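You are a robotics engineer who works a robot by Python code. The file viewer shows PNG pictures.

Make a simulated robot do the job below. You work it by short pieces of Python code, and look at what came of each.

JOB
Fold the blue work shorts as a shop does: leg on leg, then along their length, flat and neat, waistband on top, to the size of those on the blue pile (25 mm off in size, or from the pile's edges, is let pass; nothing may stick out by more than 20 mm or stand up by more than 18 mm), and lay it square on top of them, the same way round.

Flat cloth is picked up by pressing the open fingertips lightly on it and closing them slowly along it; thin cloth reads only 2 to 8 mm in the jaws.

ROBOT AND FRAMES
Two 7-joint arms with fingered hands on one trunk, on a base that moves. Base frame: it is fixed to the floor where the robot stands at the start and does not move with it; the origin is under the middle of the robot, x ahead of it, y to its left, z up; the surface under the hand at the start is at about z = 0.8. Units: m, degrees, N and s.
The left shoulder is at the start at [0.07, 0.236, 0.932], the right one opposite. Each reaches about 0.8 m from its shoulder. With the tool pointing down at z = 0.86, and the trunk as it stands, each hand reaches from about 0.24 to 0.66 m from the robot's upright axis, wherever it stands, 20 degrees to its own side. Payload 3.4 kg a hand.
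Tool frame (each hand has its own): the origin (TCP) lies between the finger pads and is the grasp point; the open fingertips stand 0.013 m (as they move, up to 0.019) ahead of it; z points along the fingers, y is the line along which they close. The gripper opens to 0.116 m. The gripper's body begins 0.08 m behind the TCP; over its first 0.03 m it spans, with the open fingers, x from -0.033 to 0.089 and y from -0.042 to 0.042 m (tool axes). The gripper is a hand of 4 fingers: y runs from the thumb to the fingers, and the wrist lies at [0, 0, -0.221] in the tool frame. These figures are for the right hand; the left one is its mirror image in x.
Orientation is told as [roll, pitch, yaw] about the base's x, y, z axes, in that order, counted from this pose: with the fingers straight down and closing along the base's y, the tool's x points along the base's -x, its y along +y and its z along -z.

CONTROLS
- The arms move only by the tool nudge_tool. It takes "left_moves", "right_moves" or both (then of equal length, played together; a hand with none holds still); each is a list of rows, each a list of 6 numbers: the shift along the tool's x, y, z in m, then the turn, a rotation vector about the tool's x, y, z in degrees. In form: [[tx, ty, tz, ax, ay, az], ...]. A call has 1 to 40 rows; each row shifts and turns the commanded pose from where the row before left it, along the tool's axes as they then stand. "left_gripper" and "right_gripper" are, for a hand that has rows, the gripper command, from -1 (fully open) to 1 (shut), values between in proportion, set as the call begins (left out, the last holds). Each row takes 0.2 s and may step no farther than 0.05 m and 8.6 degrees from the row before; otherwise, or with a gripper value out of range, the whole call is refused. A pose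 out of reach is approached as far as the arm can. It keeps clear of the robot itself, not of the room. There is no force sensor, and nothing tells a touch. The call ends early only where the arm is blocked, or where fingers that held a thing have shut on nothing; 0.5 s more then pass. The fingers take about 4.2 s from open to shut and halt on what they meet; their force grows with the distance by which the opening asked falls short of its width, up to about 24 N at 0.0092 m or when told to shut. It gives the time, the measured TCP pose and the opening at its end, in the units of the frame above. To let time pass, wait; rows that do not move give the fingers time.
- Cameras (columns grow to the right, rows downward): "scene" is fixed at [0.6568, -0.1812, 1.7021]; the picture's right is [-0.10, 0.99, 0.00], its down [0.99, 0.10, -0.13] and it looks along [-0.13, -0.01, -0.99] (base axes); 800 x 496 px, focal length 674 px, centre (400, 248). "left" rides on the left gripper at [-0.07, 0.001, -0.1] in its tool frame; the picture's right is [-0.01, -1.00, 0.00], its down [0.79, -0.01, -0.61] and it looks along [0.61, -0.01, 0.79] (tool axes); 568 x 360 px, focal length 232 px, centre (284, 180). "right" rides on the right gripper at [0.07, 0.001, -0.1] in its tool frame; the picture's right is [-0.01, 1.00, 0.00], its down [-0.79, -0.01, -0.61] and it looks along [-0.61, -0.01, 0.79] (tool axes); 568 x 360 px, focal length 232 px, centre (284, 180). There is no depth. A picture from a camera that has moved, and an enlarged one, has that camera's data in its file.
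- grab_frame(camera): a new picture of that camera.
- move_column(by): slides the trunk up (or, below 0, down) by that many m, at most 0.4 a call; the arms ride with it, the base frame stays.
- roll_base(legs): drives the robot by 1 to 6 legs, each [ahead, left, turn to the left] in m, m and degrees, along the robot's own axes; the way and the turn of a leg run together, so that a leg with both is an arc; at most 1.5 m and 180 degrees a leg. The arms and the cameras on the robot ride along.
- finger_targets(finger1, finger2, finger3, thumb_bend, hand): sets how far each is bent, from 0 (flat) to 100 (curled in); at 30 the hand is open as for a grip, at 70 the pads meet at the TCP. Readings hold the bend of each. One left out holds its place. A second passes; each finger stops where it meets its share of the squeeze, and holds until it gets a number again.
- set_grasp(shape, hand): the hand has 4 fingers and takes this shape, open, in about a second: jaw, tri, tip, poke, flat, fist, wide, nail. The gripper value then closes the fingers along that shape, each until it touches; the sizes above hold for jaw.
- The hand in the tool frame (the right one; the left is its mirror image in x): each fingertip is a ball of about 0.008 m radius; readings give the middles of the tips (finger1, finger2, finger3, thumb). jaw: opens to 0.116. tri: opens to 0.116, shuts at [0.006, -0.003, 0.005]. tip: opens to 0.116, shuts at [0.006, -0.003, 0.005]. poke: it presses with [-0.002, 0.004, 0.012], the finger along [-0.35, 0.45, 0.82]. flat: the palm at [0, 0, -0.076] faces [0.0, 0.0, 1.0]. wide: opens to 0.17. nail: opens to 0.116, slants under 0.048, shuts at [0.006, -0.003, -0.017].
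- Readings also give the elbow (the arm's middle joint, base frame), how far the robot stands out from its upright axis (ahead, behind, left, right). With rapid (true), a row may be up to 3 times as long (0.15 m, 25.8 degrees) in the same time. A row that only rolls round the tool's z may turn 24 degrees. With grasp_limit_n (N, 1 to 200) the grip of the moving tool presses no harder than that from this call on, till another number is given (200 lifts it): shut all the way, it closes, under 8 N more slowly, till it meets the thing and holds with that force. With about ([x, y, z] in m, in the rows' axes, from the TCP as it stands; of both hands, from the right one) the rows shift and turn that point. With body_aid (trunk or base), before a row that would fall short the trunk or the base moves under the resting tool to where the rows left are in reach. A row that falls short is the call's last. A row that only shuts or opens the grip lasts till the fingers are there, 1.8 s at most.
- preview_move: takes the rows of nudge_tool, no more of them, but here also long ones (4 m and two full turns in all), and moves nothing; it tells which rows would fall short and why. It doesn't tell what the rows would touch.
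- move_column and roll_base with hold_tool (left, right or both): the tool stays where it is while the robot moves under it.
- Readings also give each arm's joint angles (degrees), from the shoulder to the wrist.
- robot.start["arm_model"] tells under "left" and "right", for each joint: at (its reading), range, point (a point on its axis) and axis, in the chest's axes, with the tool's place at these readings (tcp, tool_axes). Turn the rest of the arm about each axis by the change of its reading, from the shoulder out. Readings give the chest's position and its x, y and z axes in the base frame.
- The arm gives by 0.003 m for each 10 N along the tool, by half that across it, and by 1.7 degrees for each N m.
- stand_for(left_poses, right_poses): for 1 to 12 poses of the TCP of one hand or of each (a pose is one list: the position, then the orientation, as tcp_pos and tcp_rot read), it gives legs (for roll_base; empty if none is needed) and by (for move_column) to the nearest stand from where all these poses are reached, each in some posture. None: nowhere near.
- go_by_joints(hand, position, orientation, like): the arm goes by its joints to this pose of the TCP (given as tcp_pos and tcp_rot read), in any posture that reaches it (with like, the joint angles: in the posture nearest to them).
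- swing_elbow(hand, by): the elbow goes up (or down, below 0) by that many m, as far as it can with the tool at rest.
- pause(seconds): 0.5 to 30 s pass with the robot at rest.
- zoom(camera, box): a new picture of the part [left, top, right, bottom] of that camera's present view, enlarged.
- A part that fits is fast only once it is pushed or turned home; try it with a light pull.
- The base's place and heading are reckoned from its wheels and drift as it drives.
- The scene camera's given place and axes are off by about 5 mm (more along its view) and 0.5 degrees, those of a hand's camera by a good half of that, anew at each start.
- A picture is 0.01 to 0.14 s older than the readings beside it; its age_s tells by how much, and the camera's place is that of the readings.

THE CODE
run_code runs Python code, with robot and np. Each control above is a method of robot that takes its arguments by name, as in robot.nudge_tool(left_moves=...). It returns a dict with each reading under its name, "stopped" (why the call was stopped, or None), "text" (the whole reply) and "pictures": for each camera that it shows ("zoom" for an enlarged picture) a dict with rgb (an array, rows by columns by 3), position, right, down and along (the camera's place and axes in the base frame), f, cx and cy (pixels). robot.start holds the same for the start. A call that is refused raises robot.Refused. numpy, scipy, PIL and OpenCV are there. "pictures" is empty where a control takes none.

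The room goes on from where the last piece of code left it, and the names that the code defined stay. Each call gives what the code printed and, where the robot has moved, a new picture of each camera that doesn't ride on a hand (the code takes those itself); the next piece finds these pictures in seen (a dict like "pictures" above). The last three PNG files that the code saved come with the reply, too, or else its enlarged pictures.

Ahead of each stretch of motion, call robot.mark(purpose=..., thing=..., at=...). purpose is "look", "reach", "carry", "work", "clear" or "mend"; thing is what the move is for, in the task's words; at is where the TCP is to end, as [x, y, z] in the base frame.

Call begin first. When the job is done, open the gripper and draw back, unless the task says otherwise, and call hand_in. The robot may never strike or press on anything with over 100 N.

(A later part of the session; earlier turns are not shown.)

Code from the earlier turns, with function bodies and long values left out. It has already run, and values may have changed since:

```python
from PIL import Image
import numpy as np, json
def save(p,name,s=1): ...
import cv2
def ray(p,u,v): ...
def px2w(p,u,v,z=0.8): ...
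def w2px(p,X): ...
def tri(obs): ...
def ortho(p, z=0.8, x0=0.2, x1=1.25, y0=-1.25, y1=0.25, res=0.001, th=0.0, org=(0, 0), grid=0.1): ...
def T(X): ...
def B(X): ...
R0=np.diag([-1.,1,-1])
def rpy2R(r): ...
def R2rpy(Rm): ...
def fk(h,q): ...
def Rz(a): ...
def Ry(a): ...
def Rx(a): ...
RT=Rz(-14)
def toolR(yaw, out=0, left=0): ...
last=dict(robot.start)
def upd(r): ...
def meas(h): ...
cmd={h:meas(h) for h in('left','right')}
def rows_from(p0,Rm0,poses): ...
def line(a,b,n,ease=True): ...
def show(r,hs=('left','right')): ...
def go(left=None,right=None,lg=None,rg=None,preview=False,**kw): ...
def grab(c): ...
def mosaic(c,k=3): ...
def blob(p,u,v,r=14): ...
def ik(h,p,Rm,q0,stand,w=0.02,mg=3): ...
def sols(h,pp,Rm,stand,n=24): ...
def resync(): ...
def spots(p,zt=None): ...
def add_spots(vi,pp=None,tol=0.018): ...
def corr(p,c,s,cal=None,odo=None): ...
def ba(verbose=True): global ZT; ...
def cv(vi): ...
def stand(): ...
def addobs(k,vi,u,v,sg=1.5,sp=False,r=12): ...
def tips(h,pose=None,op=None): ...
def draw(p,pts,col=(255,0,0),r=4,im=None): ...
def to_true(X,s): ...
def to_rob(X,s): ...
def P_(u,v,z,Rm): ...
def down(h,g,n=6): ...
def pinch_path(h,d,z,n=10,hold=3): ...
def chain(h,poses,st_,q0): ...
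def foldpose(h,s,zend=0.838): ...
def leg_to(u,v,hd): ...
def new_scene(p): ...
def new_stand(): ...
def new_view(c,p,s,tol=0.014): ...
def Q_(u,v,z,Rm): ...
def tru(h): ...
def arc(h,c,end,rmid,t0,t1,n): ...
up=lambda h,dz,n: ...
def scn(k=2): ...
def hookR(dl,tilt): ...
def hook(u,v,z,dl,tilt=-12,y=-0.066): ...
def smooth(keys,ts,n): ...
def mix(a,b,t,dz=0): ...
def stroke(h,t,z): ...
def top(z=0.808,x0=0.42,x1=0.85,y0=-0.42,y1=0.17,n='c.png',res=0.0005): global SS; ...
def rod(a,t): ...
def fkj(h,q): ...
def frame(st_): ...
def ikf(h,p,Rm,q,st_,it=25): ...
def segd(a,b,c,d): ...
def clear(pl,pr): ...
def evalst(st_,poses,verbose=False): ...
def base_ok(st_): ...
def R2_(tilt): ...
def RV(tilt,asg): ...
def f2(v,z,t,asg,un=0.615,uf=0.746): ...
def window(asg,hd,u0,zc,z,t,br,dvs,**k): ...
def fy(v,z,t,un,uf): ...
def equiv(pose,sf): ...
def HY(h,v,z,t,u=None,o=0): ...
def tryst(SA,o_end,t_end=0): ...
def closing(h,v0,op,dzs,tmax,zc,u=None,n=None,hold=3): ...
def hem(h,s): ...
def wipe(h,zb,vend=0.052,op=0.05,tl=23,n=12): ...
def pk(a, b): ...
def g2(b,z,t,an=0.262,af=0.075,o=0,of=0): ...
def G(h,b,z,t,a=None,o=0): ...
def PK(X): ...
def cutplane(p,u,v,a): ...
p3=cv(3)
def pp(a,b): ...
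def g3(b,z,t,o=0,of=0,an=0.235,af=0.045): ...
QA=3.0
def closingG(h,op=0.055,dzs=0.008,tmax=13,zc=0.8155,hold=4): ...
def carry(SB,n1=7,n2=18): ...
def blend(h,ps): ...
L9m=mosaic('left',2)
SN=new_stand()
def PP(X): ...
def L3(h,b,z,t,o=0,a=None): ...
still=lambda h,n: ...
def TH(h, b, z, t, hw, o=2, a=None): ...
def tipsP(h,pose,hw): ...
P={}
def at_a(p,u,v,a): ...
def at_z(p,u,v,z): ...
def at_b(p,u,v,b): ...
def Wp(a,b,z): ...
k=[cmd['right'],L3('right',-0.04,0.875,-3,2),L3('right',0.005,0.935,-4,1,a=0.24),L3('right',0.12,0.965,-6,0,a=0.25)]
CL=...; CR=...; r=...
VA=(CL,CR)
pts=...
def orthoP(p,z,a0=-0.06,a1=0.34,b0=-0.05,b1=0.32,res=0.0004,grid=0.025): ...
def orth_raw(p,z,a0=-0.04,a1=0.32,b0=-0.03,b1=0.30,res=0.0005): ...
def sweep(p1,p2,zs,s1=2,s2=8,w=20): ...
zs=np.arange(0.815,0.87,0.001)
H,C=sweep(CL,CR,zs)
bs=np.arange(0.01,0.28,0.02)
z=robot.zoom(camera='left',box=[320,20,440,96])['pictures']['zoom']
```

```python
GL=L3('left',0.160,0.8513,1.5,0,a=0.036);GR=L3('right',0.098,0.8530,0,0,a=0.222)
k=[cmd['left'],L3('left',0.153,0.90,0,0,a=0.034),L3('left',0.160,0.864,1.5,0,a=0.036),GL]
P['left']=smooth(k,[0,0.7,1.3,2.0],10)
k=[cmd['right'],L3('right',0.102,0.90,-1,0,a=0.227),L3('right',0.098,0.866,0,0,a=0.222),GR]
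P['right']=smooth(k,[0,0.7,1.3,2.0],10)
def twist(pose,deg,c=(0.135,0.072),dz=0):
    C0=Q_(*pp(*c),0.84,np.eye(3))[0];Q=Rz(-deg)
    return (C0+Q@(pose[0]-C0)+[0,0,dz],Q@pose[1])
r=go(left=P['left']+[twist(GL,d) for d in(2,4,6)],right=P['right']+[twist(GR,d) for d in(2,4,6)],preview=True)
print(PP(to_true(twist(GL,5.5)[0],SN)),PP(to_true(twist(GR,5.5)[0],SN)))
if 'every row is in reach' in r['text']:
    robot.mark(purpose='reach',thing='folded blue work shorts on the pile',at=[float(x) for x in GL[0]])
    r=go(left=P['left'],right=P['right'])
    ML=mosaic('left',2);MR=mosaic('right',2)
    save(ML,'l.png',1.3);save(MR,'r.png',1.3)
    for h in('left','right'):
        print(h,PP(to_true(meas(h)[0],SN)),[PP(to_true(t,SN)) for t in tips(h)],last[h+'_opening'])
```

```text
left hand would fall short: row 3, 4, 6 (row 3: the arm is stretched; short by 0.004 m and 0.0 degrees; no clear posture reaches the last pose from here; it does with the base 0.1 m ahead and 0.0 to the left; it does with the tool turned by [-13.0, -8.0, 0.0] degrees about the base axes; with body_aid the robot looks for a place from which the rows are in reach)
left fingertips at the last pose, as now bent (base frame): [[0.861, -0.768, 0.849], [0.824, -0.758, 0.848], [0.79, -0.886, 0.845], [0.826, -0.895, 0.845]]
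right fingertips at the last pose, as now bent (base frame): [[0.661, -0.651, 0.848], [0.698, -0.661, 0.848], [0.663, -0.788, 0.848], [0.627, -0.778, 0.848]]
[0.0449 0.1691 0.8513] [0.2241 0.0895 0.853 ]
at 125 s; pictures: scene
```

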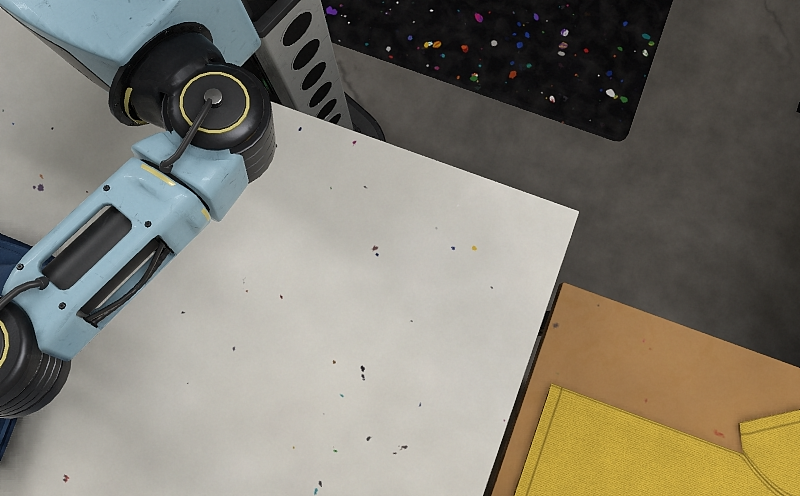

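```python
GL=L3('left',0.146,0.8520,1.2,0,a=0.049)
k=[cmd['left'],L3('left',0.141,0.90,-1,0,a=0.046),L3('left',0.146,0.865,1.2,0,a=0.049),GL]
P['left']=smooth(k,[0,0.7,1.3,2.0],10)
r=go(left=P['left']+[twist(GL,d) for d in(2,4,6)],right=P['right']+[twist(GR,d) for d in(2,4,6)],preview=True)
if 'every row is in reach' in r['text']:
    robot.mark(purpose='reach',thing='folded blue work shorts on the pile',at=[float(x) for x in GL[0]])
    r=go(left=P['left'],right=P['right'])
    ML=mosaic('left',2);MR=mosaic('right',2)
    save(ML,'l.png',1.3);save(MR,'r.png',1.3)
    for h in('left','right'):
        print(h,PP(to_true(meas(h)[0],SN)),[PP(to_true(t,SN)) for t in tips(h)],last[h+'_opening'])
```

```text
every row is in reach
left fingertips at the last pose, as now bent (base frame): [[0.852, -0.751, 0.849], [0.816, -0.742, 0.849], [0.781, -0.869, 0.846], [0.817, -0.879, 0.846]]
right fingertips at the last pose, as now bent (base frame): [[0.661, -0.651, 0.848], [0.698, -0.661, 0.848], [0.663, -0.788, 0.848], [0.627, -0.778, 0.848]]
t 127.6 stopped None
left T [ 0.9961 -0.5808  0.853 ] err mm [0.1 0.3 1. ] rot err [-0.   0.2  0.1] open 0.1156 bend [30.0, 30.0, 30.0, 30.0] q [90.7, -1.8, -100.2, 30.4, -81.4, 86.5, -32.1] elbow [ 0.7875 -0.3602  1.096 ]
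right T [ 0.8194 -0.5476  0.8541] err mm [-0.   0.8  1.1] rot err [ 0.  -0.1  0.1] open 0.1156 bend [30.0, 30.0, 30.0, 28.0] q [94.6, 9.5, -98.6, 88.0, 94.6, -82.2, -38.2] elbow [ 0.6269 -0.7826  1.115 ]
base T [ 0.3982 -0.4275] -20.799999999999997 chest [0.2853, -0.509, 1.097] [0.0026, -0.0018, 1.0]
left [0.0489 0.1457 0.853 ] [array([0.0301, 0.0797, 0.8506]), array([0.0679, 0.0795, 0.8505]), array([0.0674, 0.2113, 0.8471]), array([0.0303, 0.2115, 0.8474])] 0.1156
right [0.222  0.0972 0.8541] [array([0.2406, 0.0303, 0.849 ]), array([0.2029, 0.0313, 0.8495]), array([0.2031, 0.1631, 0.8503]), array([0.2414, 0.1636, 0.8487])] 0.1156
at 128 s; pictures: scene, l.png, r.png
```

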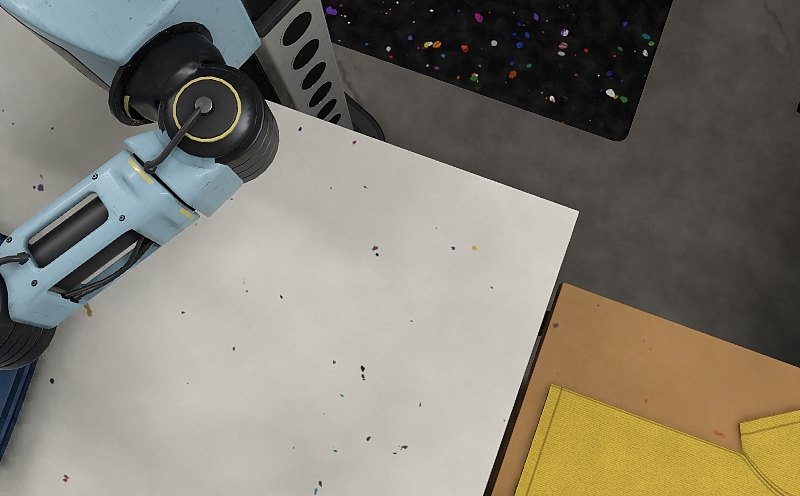

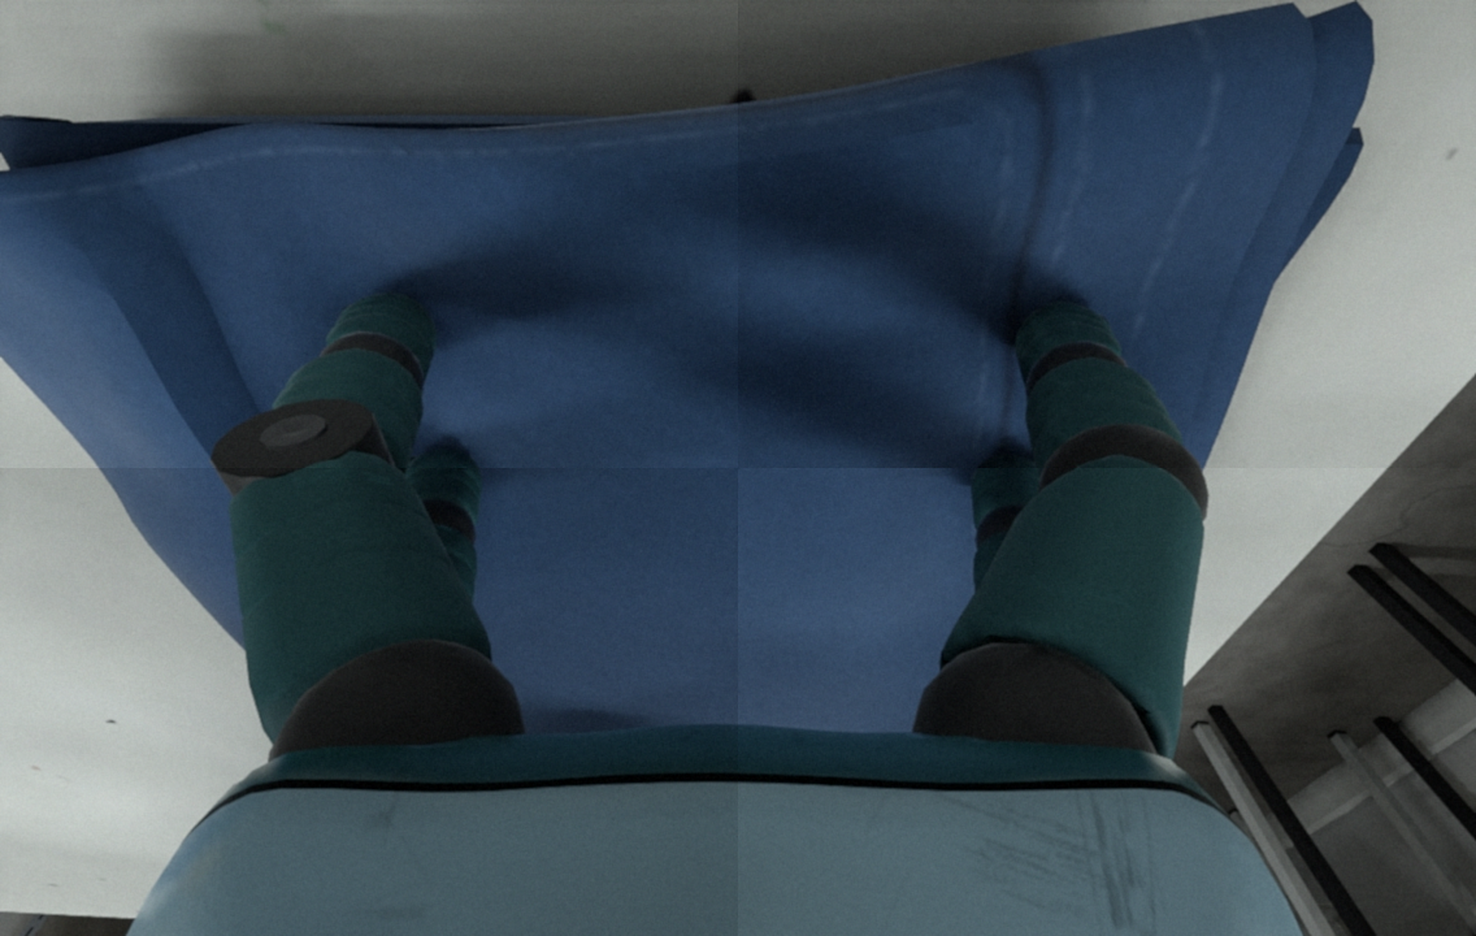

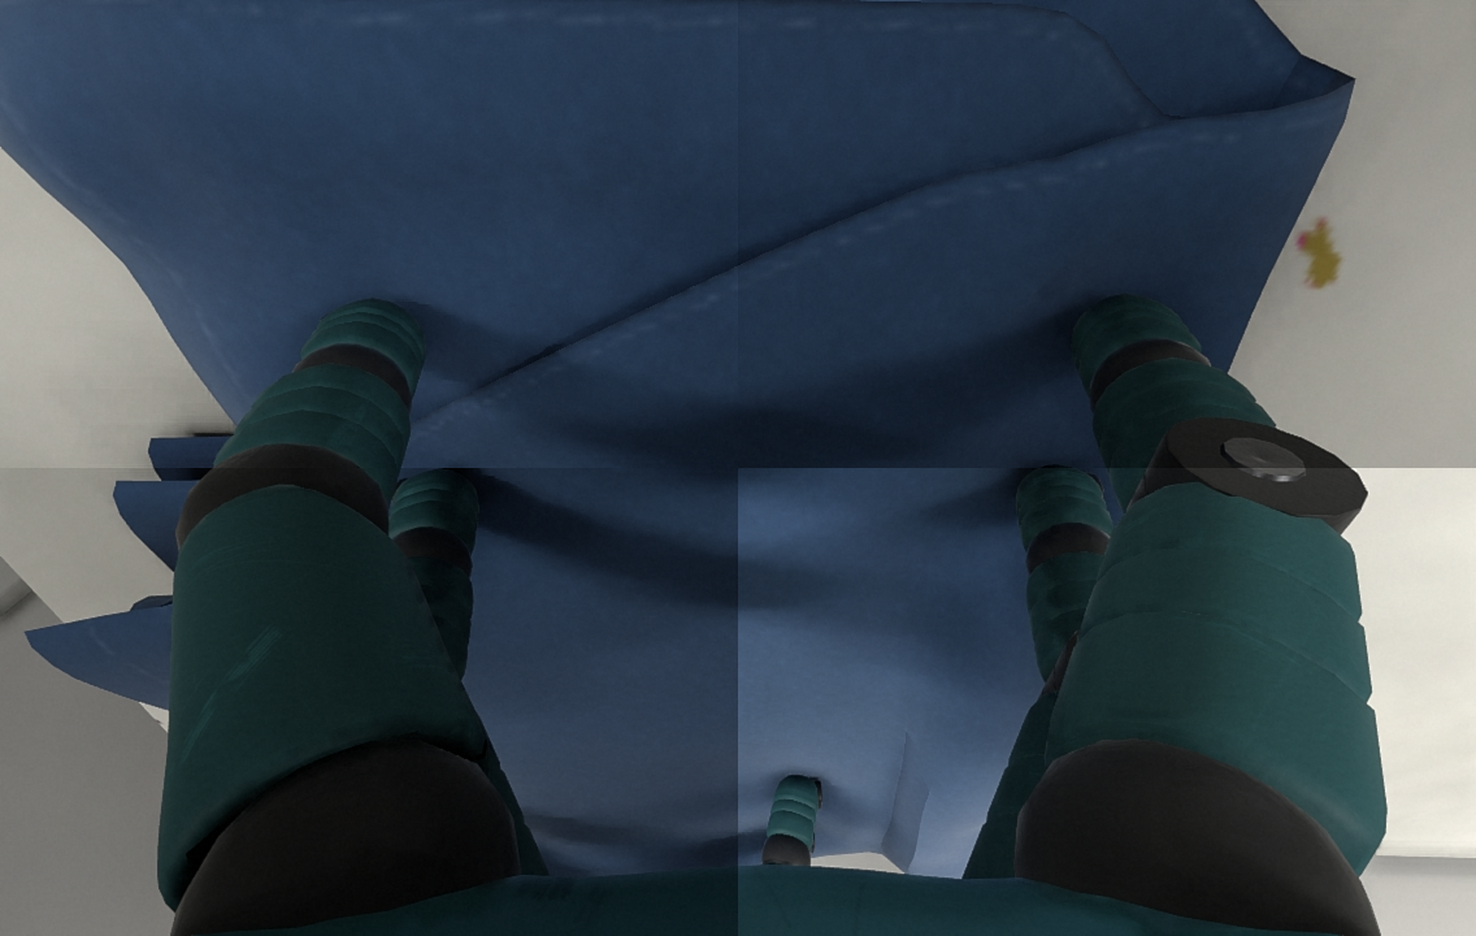

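```python
ML0,MR0=ML,MR
for h,G in(('left',GL),('right',GR)):
    P[h]=[twist(G,0,dz=-0.0012)]+[twist(G,d,dz=-0.0012) for d in(0.4,1.0,1.6,2.2)]
robot.mark(purpose='work',thing='folded blue work shorts, square on the pile',at=[float(x) for x in twist(GL,5.5)[0]])
r=go(left=P['left'],right=P['right'])
ML=mosaic('left',2);MR=mosaic('right',2)
def anag(p0,p1,name,s=1.4):
    g=[(255*(p['rgb'].astype(np.float32).max(2)/255)**0.6).astype(np.uint8) for p in(p0,p1)]
    im=Image.fromarray(np.dstack([g[0],g[1],g[1]]));im.resize((int(im.width*s),int(im.height*s)),Image.LANCZOS).save(name)
anag(ML0,ML,'l.png');anag(MR0,MR,'r.png')
```

```text
t 129.4 stopped None
left T [ 0.9936 -0.5842  0.8523] err mm [0.2 0.4 1.5] rot err [0.1 0.1 0.2] open 0.116 bend [29.0, 29.0, 30.0, 27.0] q [90.6, -2.5, -100.2, 29.8, -81.6, 86.4, -34.0] elbow [ 0.7863 -0.3636  1.095 ]
right T [ 0.8176 -0.5453  0.8531] err mm [-0.6 -0.1  1.3] rot err [ 0.2 -0.2 -0. ] open 0.1152 bend [30.0, 30.0, 30.0, 28.0] q [94.5, 9.4, -98.6, 88.3, 94.4, -82.0, -35.5] elbow [ 0.6269 -0.7826  1.114 ]
base T [ 0.3982 -0.4275] -20.799999999999997 chest [0.2849, -0.5088, 1.0969] [0.0022, -0.0017, 1.0]
at 131 s; pictures: scene, l.png, r.png
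```

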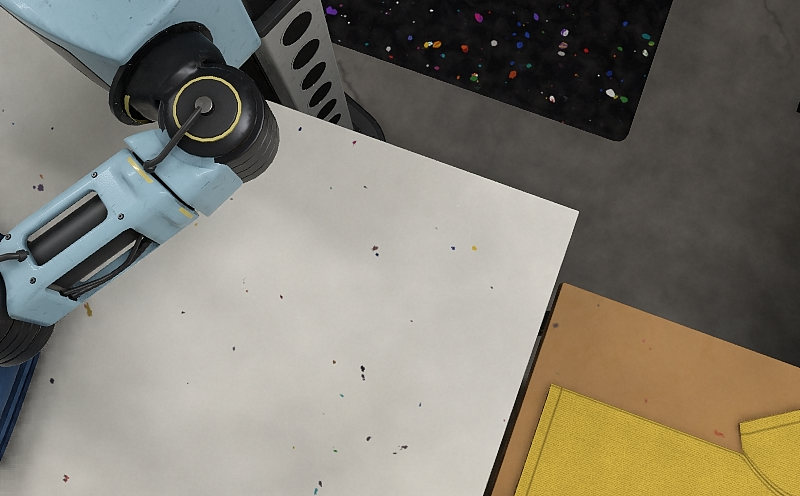

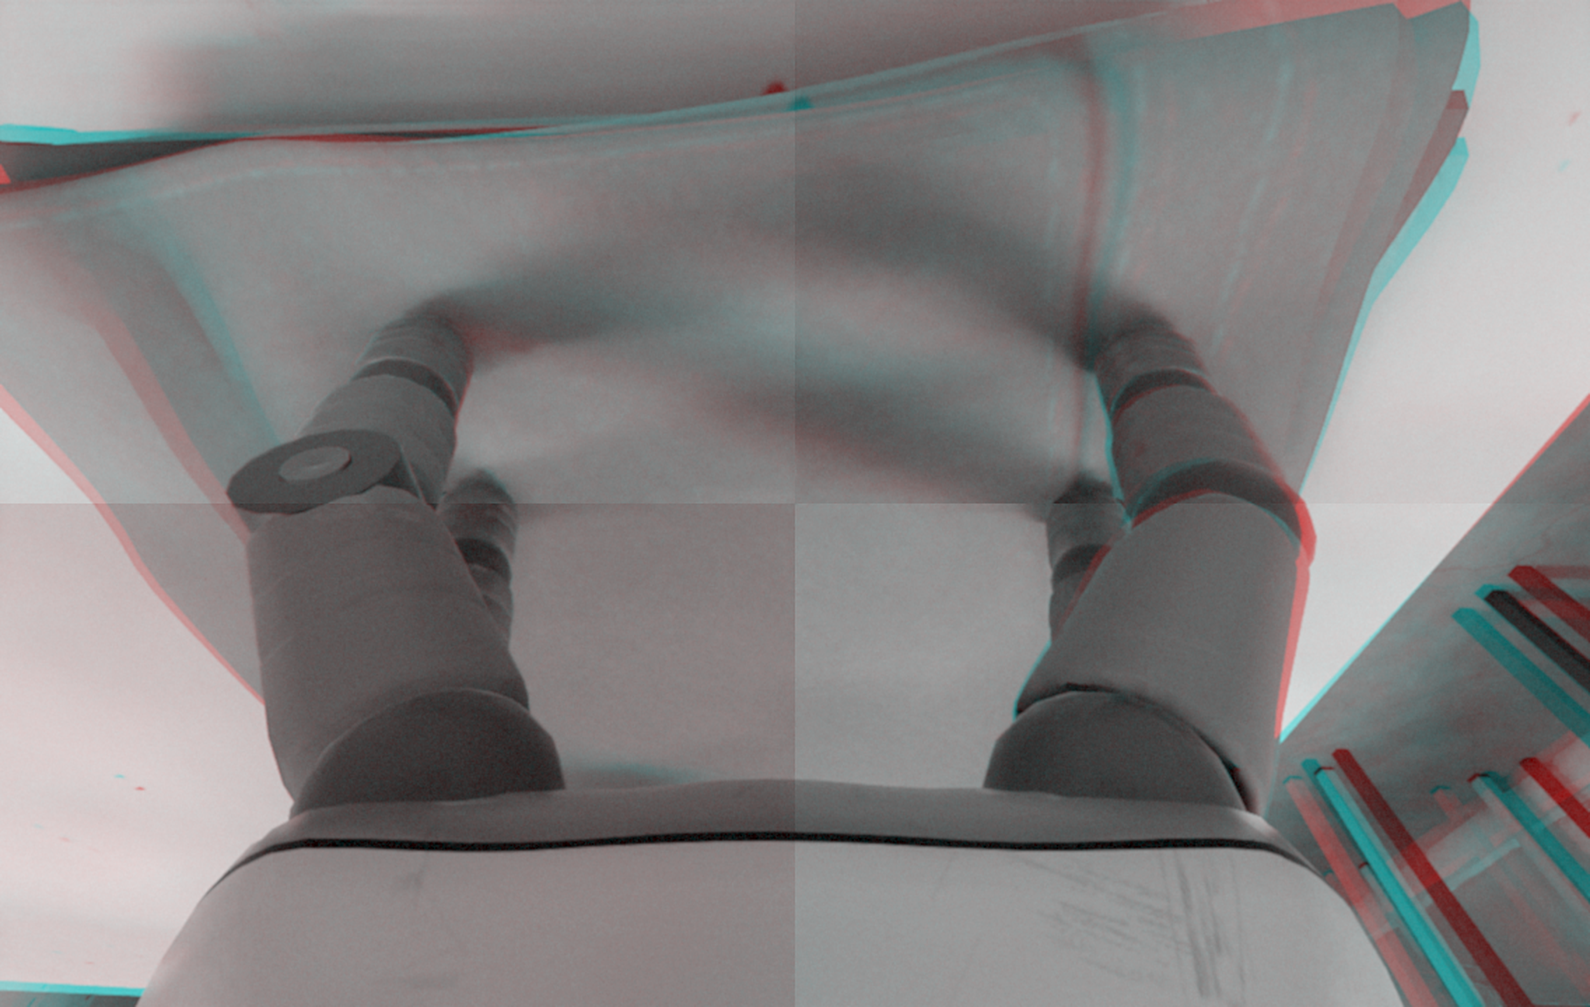

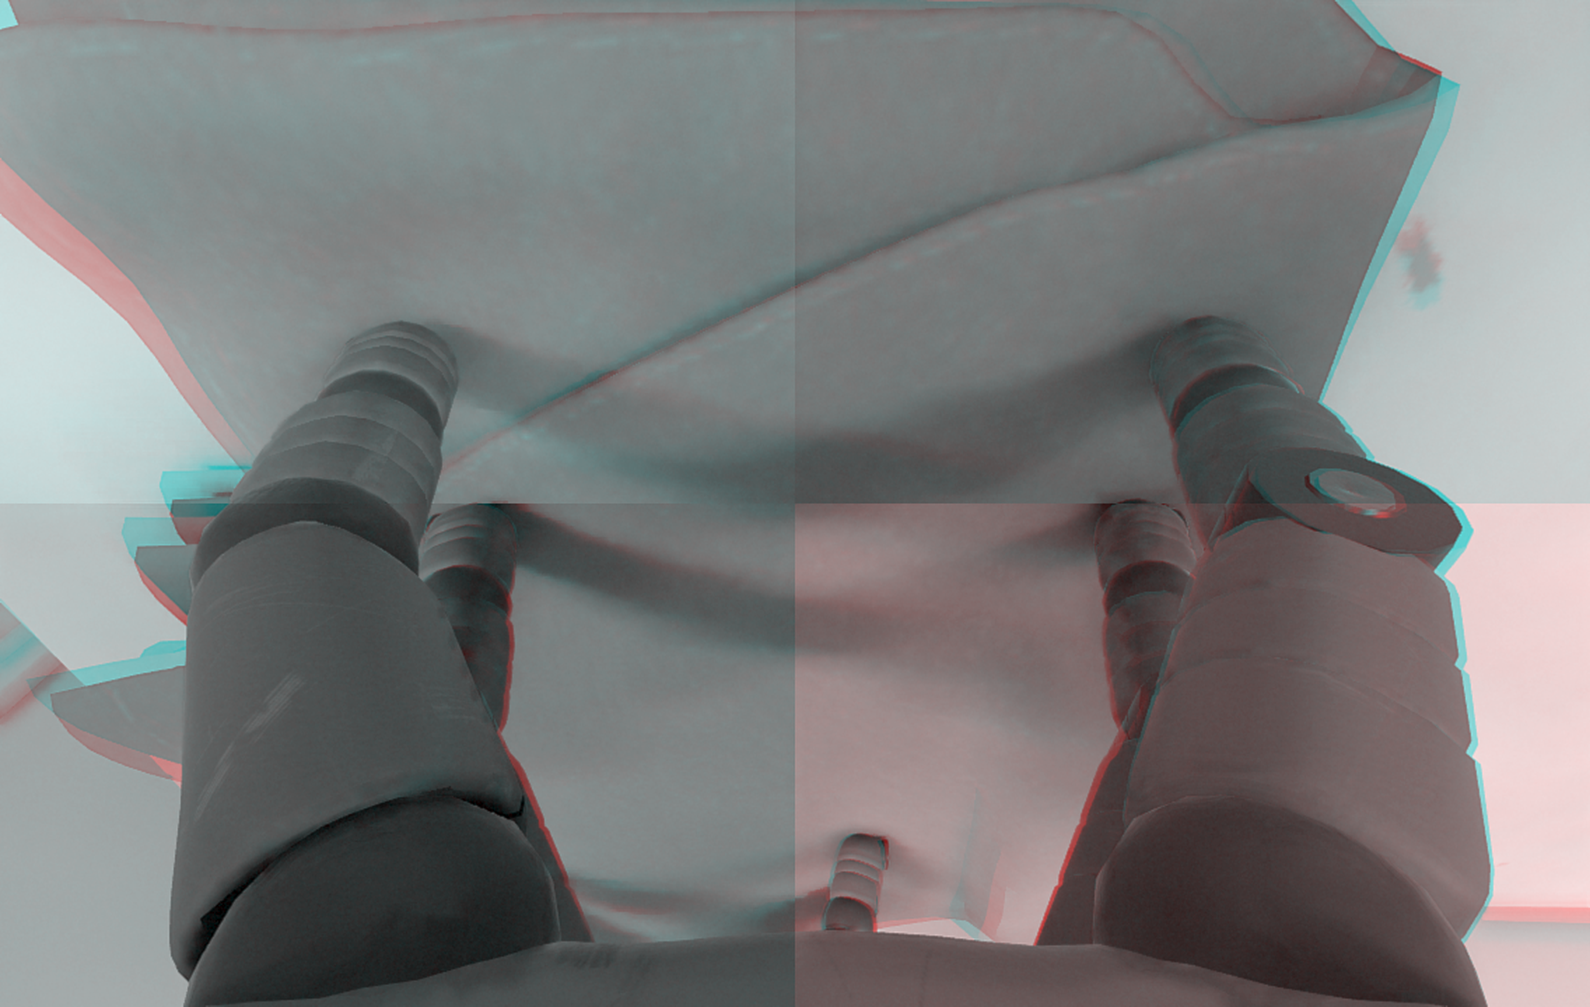

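```python
def anagP(p0,p1,c,z,name,**kw):
    g=[orthoP(corr(p,c,SN),z,**kw).max(2) for p in(p0,p1)]
    Image.fromarray(np.dstack([g[0],g[1],g[1]])).save(name)
kw=dict(a0=-0.04,a1=0.08,b0=-0.02,b1=0.29,res=0.0002)
Image.fromarray(np.vstack([orthoP(corr(p,'left',SN),0.84,**kw) for p in(ML0,ML)])).save('l.png')
kw=dict(a0=0.14,a1=0.30,b0=-0.02,b1=0.30,res=0.00025)
Image.fromarray(np.vstack([orthoP(corr(p,'right',SN),0.84,**kw) for p in(MR0,MR)])).save('r.png')
```

```text
at 131 s; pictures: l.png, r.png
```

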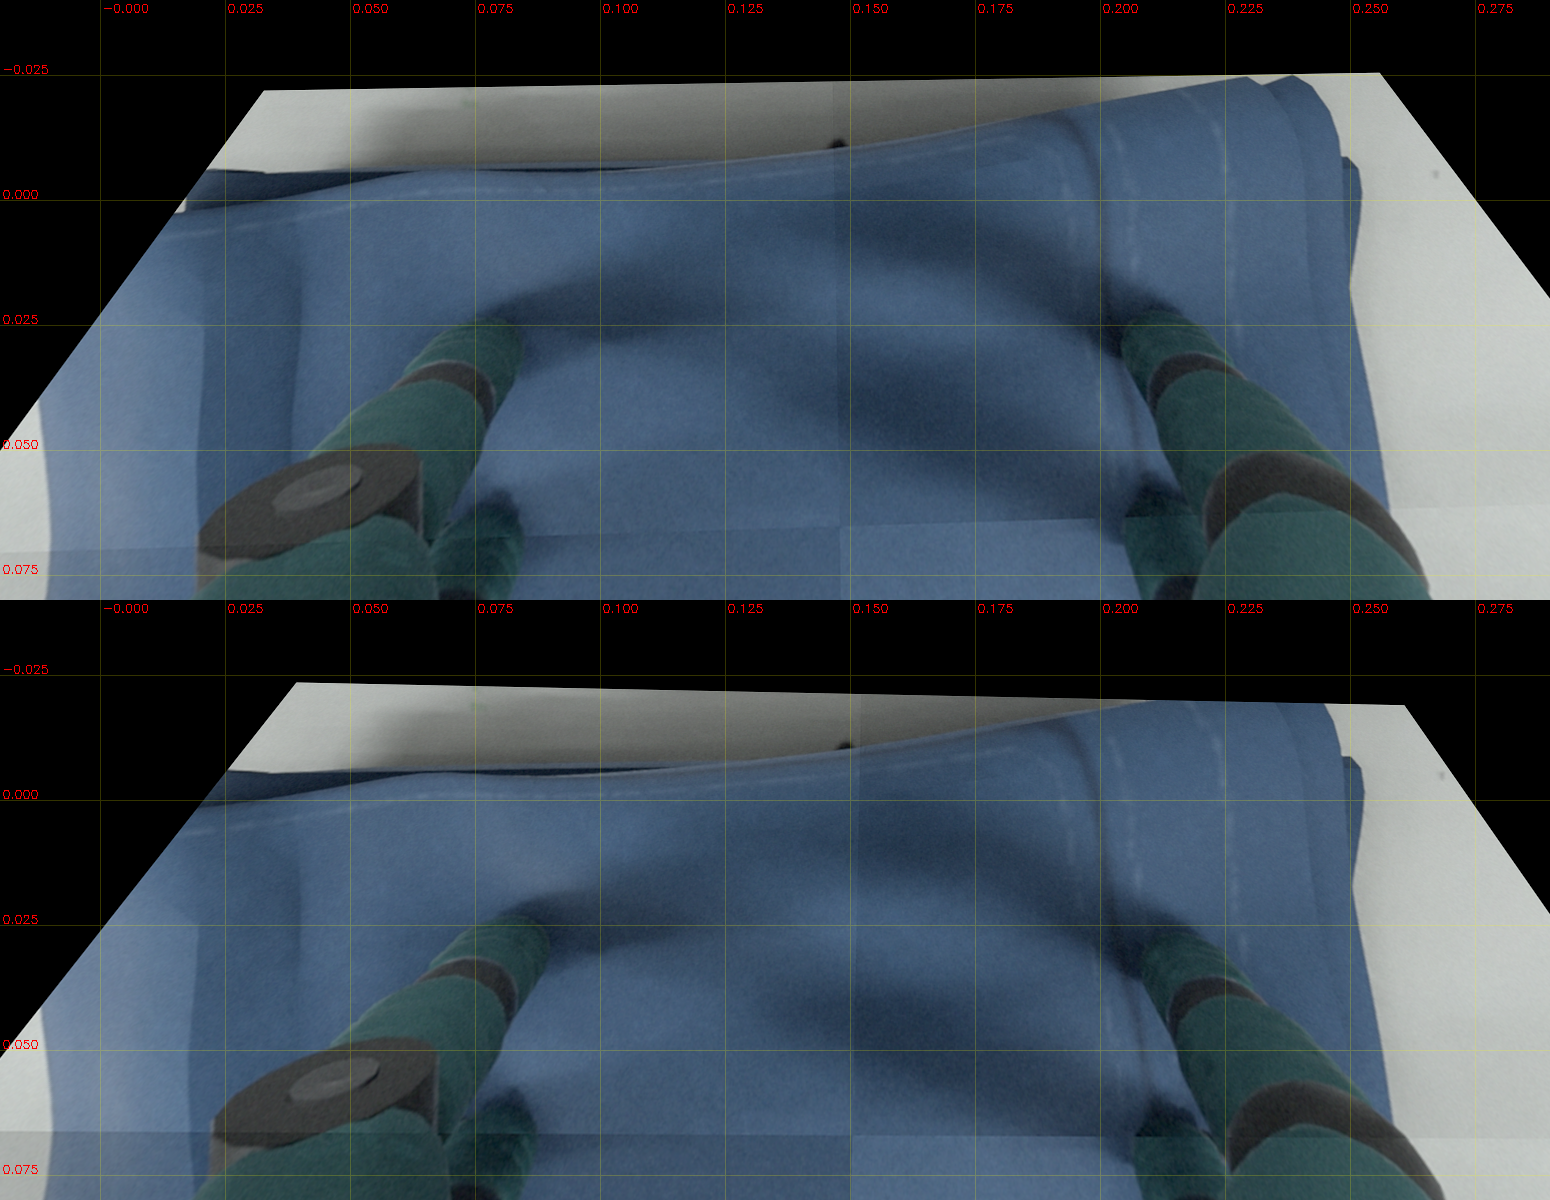

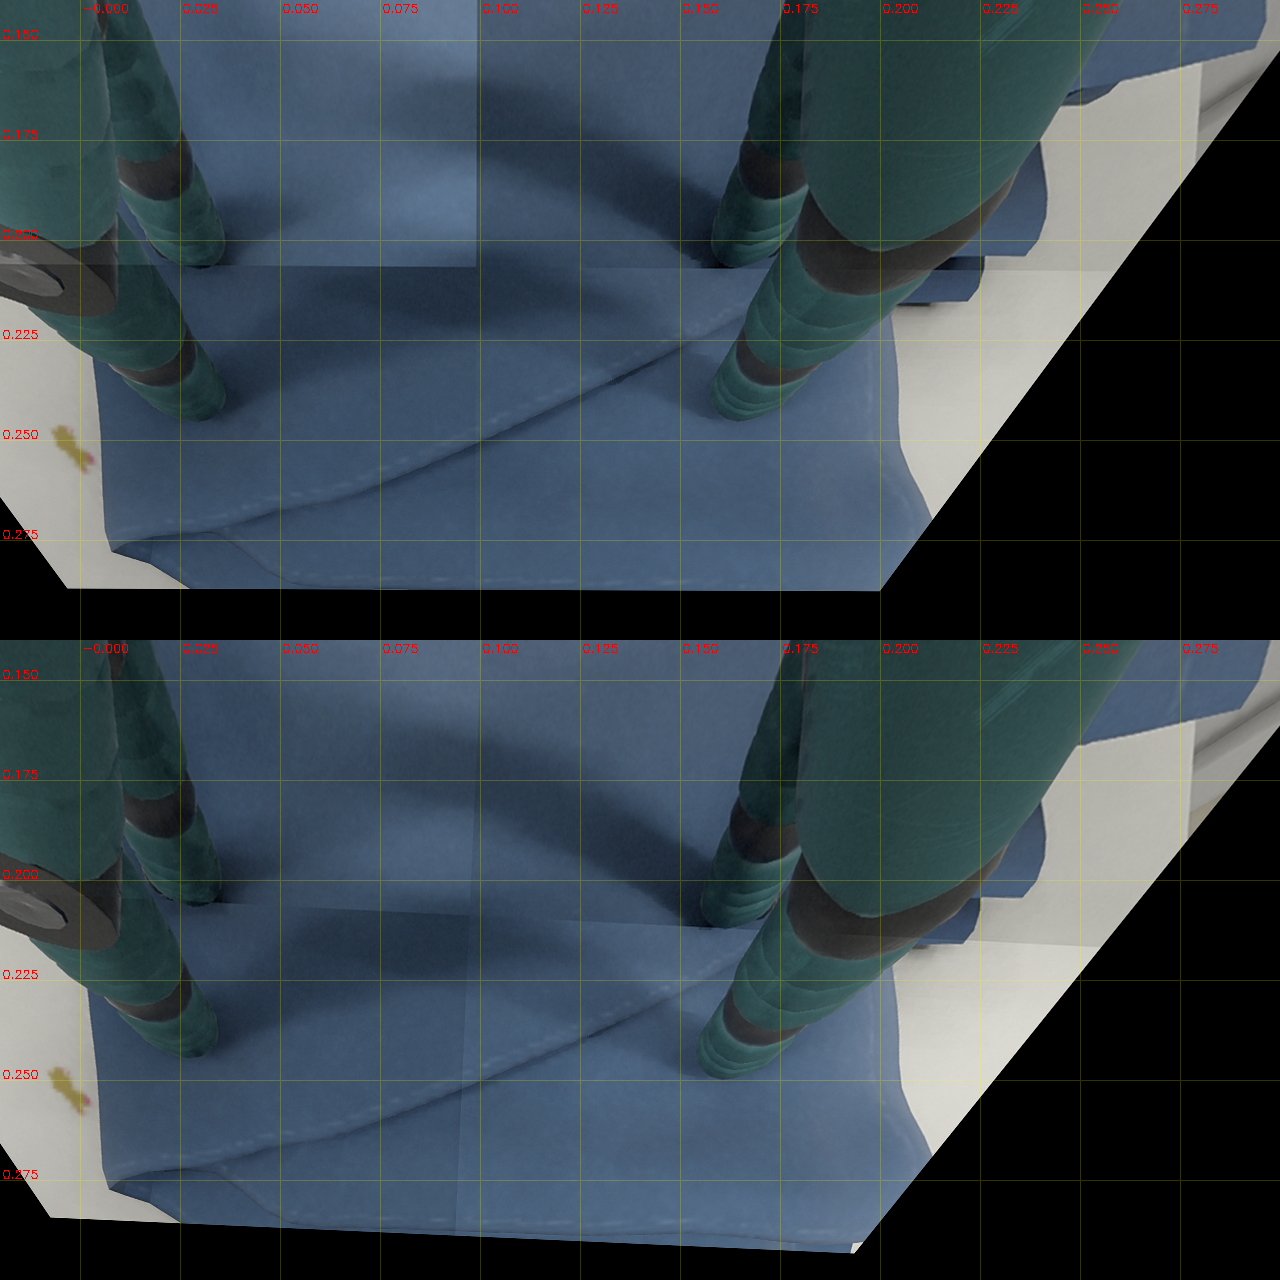

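```python
R0c=corr(MR0,'right',SN);R1c=corr(MR,'right',SN);s=1/1.3
for n,(pa,pb) in dict(wb_near=((481,502),(27,632)),pile_wb_top=((529,413),(117,482)),pile_wb_low=((542,390),(150,438)),hem_kink=((611,258),(125,262)),fold_near=((1308,180),(1354,78)),cross=((1215,199),(1172,117))).items():
    X,e=tri([(VA[1],*pa),(R0c,pb[0]*s,pb[1]*s)]);print(n,PP(X),e)
# hem edge: intersect the edge lines of both views
for name,p,pts_ in(('high',VA[1],[(571,165),(590,220),(611,258),(630,330),(655,440)]),('low',R0c,[(0*s,148*s),(60*s,203*s),(125*s,262*s),(180*s,350*s),(235*s,428*s)])):
    for z in(0.825,0.835,0.845):
        print(name,z,[at_z(p,u,v,z)[:2] for u,v in pts_])
for z in(0.805,0.815,0.825):
    print(z,'pile hem',at_z(VA[1],698,38,z),at_z(VA[1],698,90,z),'low leg',at_z(VA[1],627,94,z),at_z(VA[1],627,122,z),'up',at_z(VA[1],582,124,z))
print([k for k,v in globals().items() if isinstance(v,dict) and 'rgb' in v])
im=VA[1]['rgb'][0:520,440:900];im=(255*(im/255.)**0.6).astype(np.uint8);Image.fromarray(im).resize((1150,1300),Image.LANCZOS).save('c.png')
```

```text
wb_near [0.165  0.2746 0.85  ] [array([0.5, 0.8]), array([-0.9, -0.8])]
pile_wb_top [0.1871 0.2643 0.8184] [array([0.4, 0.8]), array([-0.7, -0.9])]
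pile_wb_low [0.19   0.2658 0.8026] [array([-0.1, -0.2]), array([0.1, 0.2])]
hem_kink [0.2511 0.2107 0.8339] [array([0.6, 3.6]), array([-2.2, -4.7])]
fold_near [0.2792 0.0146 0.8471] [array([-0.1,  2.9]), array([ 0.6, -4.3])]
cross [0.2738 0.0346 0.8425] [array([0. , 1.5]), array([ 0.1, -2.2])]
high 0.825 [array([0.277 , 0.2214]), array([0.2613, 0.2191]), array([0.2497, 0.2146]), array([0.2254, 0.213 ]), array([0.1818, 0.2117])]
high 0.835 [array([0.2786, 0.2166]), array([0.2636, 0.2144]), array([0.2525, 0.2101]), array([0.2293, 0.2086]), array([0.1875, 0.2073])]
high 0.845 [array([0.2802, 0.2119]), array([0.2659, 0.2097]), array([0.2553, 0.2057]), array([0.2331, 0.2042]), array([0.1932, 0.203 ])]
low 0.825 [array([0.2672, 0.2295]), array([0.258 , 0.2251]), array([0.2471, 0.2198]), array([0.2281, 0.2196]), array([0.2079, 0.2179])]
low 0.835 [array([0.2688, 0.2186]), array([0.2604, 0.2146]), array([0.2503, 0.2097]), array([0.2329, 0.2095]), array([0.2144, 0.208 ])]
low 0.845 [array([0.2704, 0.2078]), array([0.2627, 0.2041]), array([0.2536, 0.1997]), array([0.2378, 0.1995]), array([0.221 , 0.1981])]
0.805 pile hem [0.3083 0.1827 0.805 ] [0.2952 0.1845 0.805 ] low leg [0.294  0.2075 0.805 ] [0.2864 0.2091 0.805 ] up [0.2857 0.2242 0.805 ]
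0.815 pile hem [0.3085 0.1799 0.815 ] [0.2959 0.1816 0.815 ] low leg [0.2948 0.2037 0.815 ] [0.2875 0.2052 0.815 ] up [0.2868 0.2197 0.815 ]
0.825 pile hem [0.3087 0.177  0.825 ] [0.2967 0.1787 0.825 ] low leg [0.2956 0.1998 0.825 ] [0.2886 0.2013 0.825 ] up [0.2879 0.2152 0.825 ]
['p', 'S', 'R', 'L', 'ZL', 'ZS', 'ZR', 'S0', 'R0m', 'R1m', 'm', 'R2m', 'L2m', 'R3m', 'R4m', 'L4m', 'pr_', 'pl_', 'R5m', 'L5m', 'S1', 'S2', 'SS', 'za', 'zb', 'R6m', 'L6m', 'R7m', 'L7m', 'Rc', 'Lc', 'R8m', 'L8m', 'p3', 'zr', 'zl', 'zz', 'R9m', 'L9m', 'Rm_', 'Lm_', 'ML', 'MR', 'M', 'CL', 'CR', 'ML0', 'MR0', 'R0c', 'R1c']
at 131 s; pictures: c.png
```

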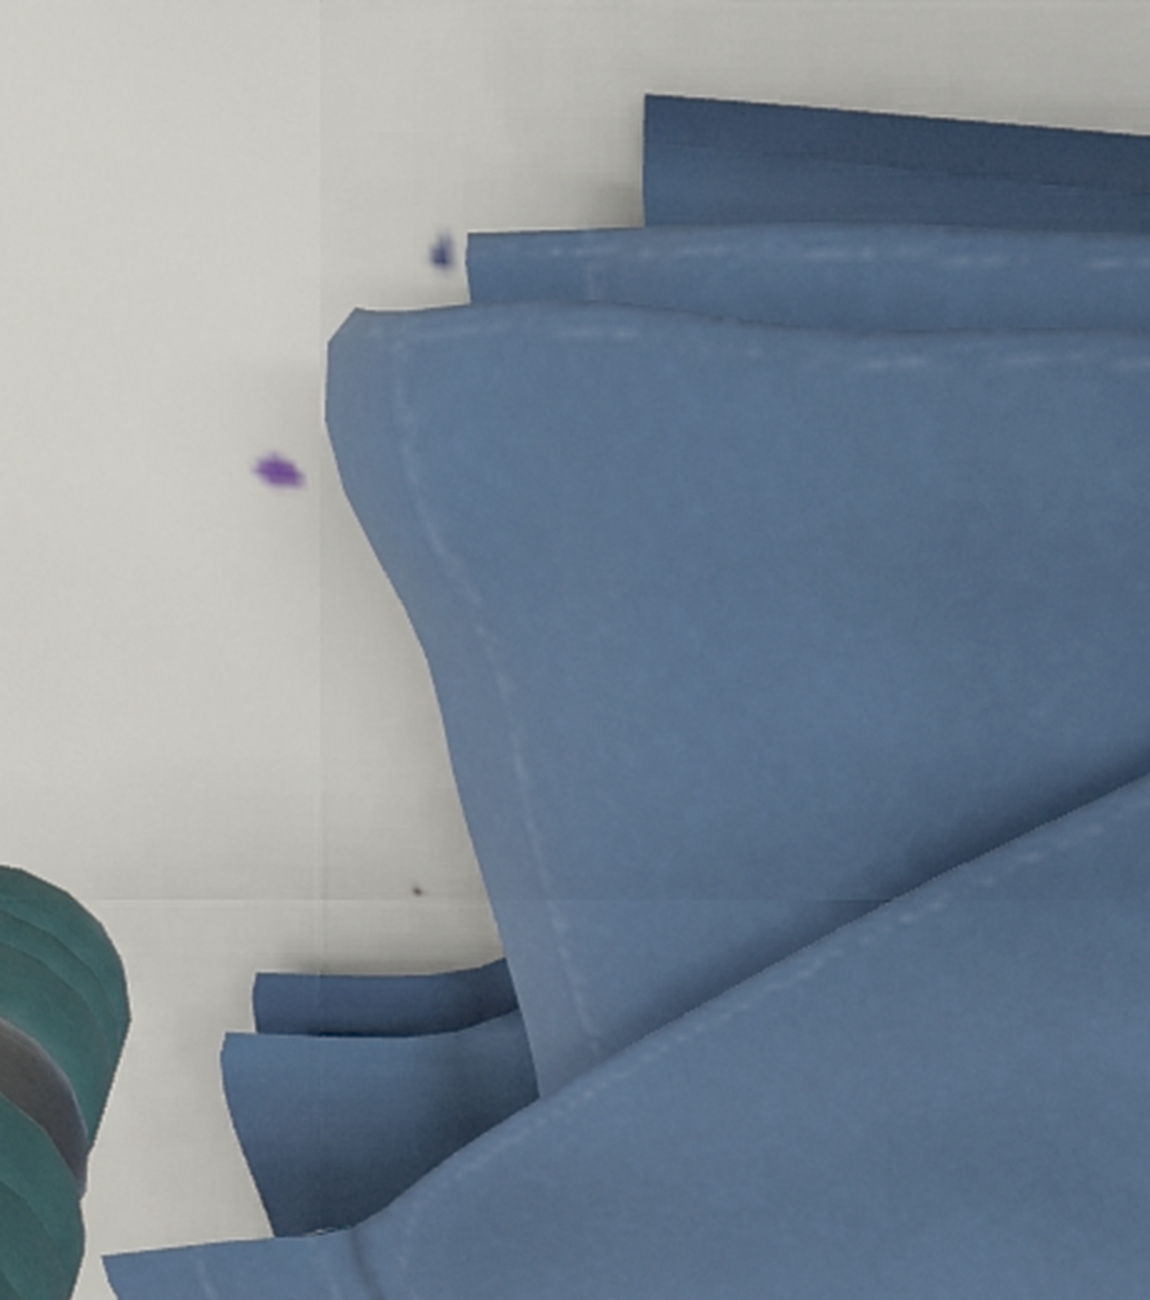

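```python
names=[k for k,v in globals().items() if isinstance(v,dict) and 'rgb' in v and 'position' in v]
ims=[]
for k in names:
    v=globals()[k];X=Wp(0.25,0.19,0.82)
    d=(X-v['position'])@np.array(v['along']);uv=w2px(v,X)
    if d>0 and 0<uv[0]<v['rgb'].shape[1] and 0<uv[1]<v['rgb'].shape[0]:
        print(k,v['rgb'].shape,PP(v['position']),uv.round(),round(v['f']/d))
        im=orthoP(v,0.815,a0=-0.05,a1=0.37,b0=-0.05,b1=0.33,res=0.001,grid=0.05);cv2.putText(im,k,(150,40),0,1,(255,0,0),2);ims.append(im)
n=5
while len(ims)%n:ims.append(ims[0]*0)
Image.fromarray(np.vstack([np.hstack(ims[i:i+n]) for i in range(0,len(ims),n)])).save('c.png')
```

```text
p (720, 1136, 3) [0.2862 0.0991 0.9451] [219. 183.] 3826
R (360, 568, 3) [ 0.6211 -0.221   1.1558] [ 36. 194.] 525
R0m (1080, 1704, 3) [ 0.6211 -0.221   1.1558] [109. 581.] 1575
R1m (1080, 1704, 3) [ 0.763  -0.2291  1.0947] [114. 792.] 1459
R2m (1080, 1704, 3) [0.3937 0.006  1.259 ] [501. 232.] 1688
L2m (720, 1136, 3) [ 0.1692 -0.379   1.3386] [1042.  224.] 875
R6m (720, 1136, 3) [ 0.5873 -0.1403  0.9675] [ 75. 662.] 1501
Rc (720, 1136, 3) [0.3006 0.0018 0.9309] [344. 148.] 2490
Lc (720, 1136, 3) [-0.0232 -0.0082  0.9429] [688. 497.] 1391
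p3 (1080, 1704, 3) [0.3895 0.0098 1.2516] [500. 234.] 1719
zr (360, 568, 3) [0.3043 0.0358 0.9777] [284. 137.] 2796
L9m (720, 1136, 3) [-0.0272  0.1914  1.1448] [213. 535.] 1430
Rm_ (720, 1136, 3) [ 0.3038 -0.0165  0.9364] [326. 124.] 2366
Lm_ (720, 1136, 3) [-0.0239 -0.0304  0.9401] [704. 498.] 1356
ML (720, 1136, 3) [-0.0268  0.1303  0.9517] [670. 601.] 1708
MR (720, 1136, 3) [0.2874 0.0799 0.9526] [169. 179.] 3621
M (1080, 1704, 3) [ 0.3048 -0.0174  0.9367] [486. 192.] 3527
CL (1080, 1704, 3) [-0.0455  0.109   1.0676] [944. 687.] 1825
CR (1080, 1704, 3) [0.3144 0.1113 1.056 ] [688. 255.] 3002
ML0 (720, 1136, 3) [-0.0294  0.1245  0.9525] [661. 602.] 1685
MR0 (720, 1136, 3) [0.2855 0.0846 0.9536] [175. 155.] 3696
R0c (720, 1136, 3) [0.2862 0.0991 0.9451] [219. 183.] 3826
R1c (720, 1136, 3) [0.288  0.0944 0.9441] [212. 205.] 3756
at 131 s; pictures: none, as the robot has not moved
```

View /tmp/c.png

```text
The path /tmp/c.png does not exist. Please provide a valid path.
```

```python
Image.fromarray(np.hstack([orthoP(v,0.815,a0=-0.05,a1=0.37,b0=-0.05,b1=0.33,res=0.0005,grid=0.05) for v in(p3,L9m)])).save('d.png')
```

```text
at 131 s; pictures: d.png
```

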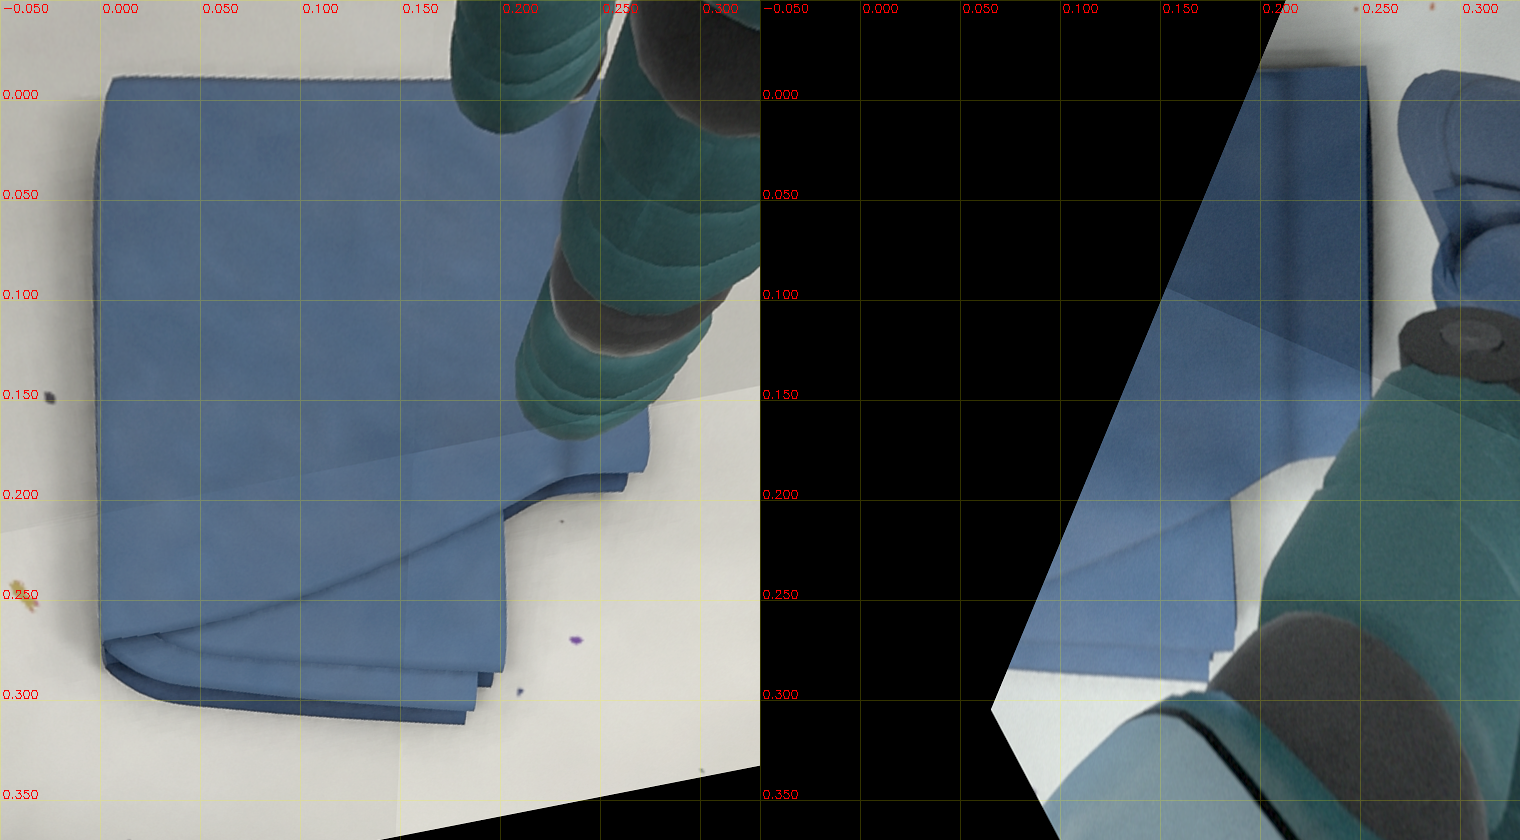

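```python
def Y3(a,b,z,yaw,t,o=0):
    return Q_(*pp(a,b),z,RT@Rz(QA+yaw)@Rx(t)@Ry(-o)@R0)
def up(pose,dz): return (pose[0]+[0,0,dz],pose[1])
k=[cmd['right'],up(cmd['right'],0.03),Y3(0.242,0.17,0.93,38,-17),Y3(0.228,0.255,0.90,83,-49),Y3(0.197,0.264,0.860,90,-55)]
P['right']=smooth(k,[0,0.4,1.7,3.2,4.0],20)
k=[cmd['left'],up(cmd['left'],0.03),Y3(0.034,0.10,0.93,0,-5),Y3(0.030,0.085,0.935,0,-6),Y3(0.030,0.085,0.935,0,-6)]
P['left']=smooth(k,[0,0.4,1.6,2.4,4.0],20)
r=go(left=P['left']+[P['left'][-1]]*3,right=P['right']+[Y3(0.146,0.264,0.852,90,-55),Y3(0.152,0.264,0.848,90,-55),Y3(0.175,0.264,0.848,90,-55)],preview=True) if False else go(left=P['left']+[P['left'][-1]]*4,right=P['right']+[Y3(0.17,0.264,0.852,90,-55),Y3(0.146,0.264,0.852,90,-55),Y3(0.152,0.264,0.848,90,-55),Y3(0.175,0.264,0.848,90,-55)],preview=True)
for i,q in enumerate(P['right']):
    hw=max(0.023,0.066-(i+1)*0.2*0.014)
    print(i,PP(to_true(q[0],SN)),min(PP(to_true(q[0]+q[1]@np.array([x,y*hw,0.008]),SN))[2] for x in(-.019,.019) for y in(-1,1)),PP(to_true(q[0]-q[1][:,2]*0.221,SN)))
```

```text
every row is in reach
left fingertips at the last pose, as now bent (base frame): [[0.883, -0.684, 0.923], [0.846, -0.678, 0.924], [0.825, -0.808, 0.938], [0.863, -0.814, 0.938]]
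right fingertips at the last pose, as now bent (base frame): [[0.647, -0.914, 0.791], [0.653, -0.877, 0.791], [0.728, -0.888, 0.9], [0.722, -0.926, 0.9]]
0 [0.2229 0.0946 0.8684] 0.8604 [0.2229 0.0946 1.0894]
1 [0.2229 0.0946 0.8818] 0.8738 [0.2229 0.0946 1.1028]
2 [0.2244 0.098  0.8924] 0.8816 [0.2281 0.0884 1.1132]
3 [0.228  0.1069 0.9028] 0.8895 [0.2363 0.0882 1.1228]
4 [0.2327 0.1197 0.9123] 0.8968 [0.2466 0.0924 1.1312]
5 [0.2374 0.1346 0.9203] 0.903 [0.2578 0.0995 1.1376]
6 [0.241  0.15   0.9263] 0.9076 [0.2687 0.1078 1.1415]
7 [0.2424 0.164  0.9296] 0.9099 [0.278  0.1158 1.1423]
8 [0.2411 0.1758 0.9298] 0.9087 [0.2905 0.1232 1.1387]
9 [0.2391 0.1883 0.9283] 0.9053 [0.3077 0.134  1.1313]
10 [0.237  0.2016 0.9255] 0.9013 [0.3243 0.1478 1.1213]
11 [0.2348 0.215  0.9217] 0.8968 [0.3403 0.1638 1.109 ]
12 [0.2327 0.2278 0.917 ] 0.8921 [0.3553 0.1813 1.0949]
13 [0.2308 0.2391 0.9117] 0.8874 [0.3693 0.1995 1.0793]
14 [0.2292 0.2485 0.9059] 0.8829 [0.3821 0.2176 1.0625]
15 [0.228 0.255 0.9  ] 0.8774 [0.3935 0.2347 1.045 ]
16 [0.2245 0.2593 0.8927] 0.8698 [0.3943 0.2439 1.0332]
17 [0.2169 0.2624 0.8831] 0.86 [0.3908 0.252  1.0191]
18 [0.2072 0.264  0.8719] 0.8487 [0.3848 0.2588 1.0034]
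19 [0.197 0.264 0.86 ] 0.8366 [0.378  0.264  0.9868]
at 131 s; pictures: scene
```

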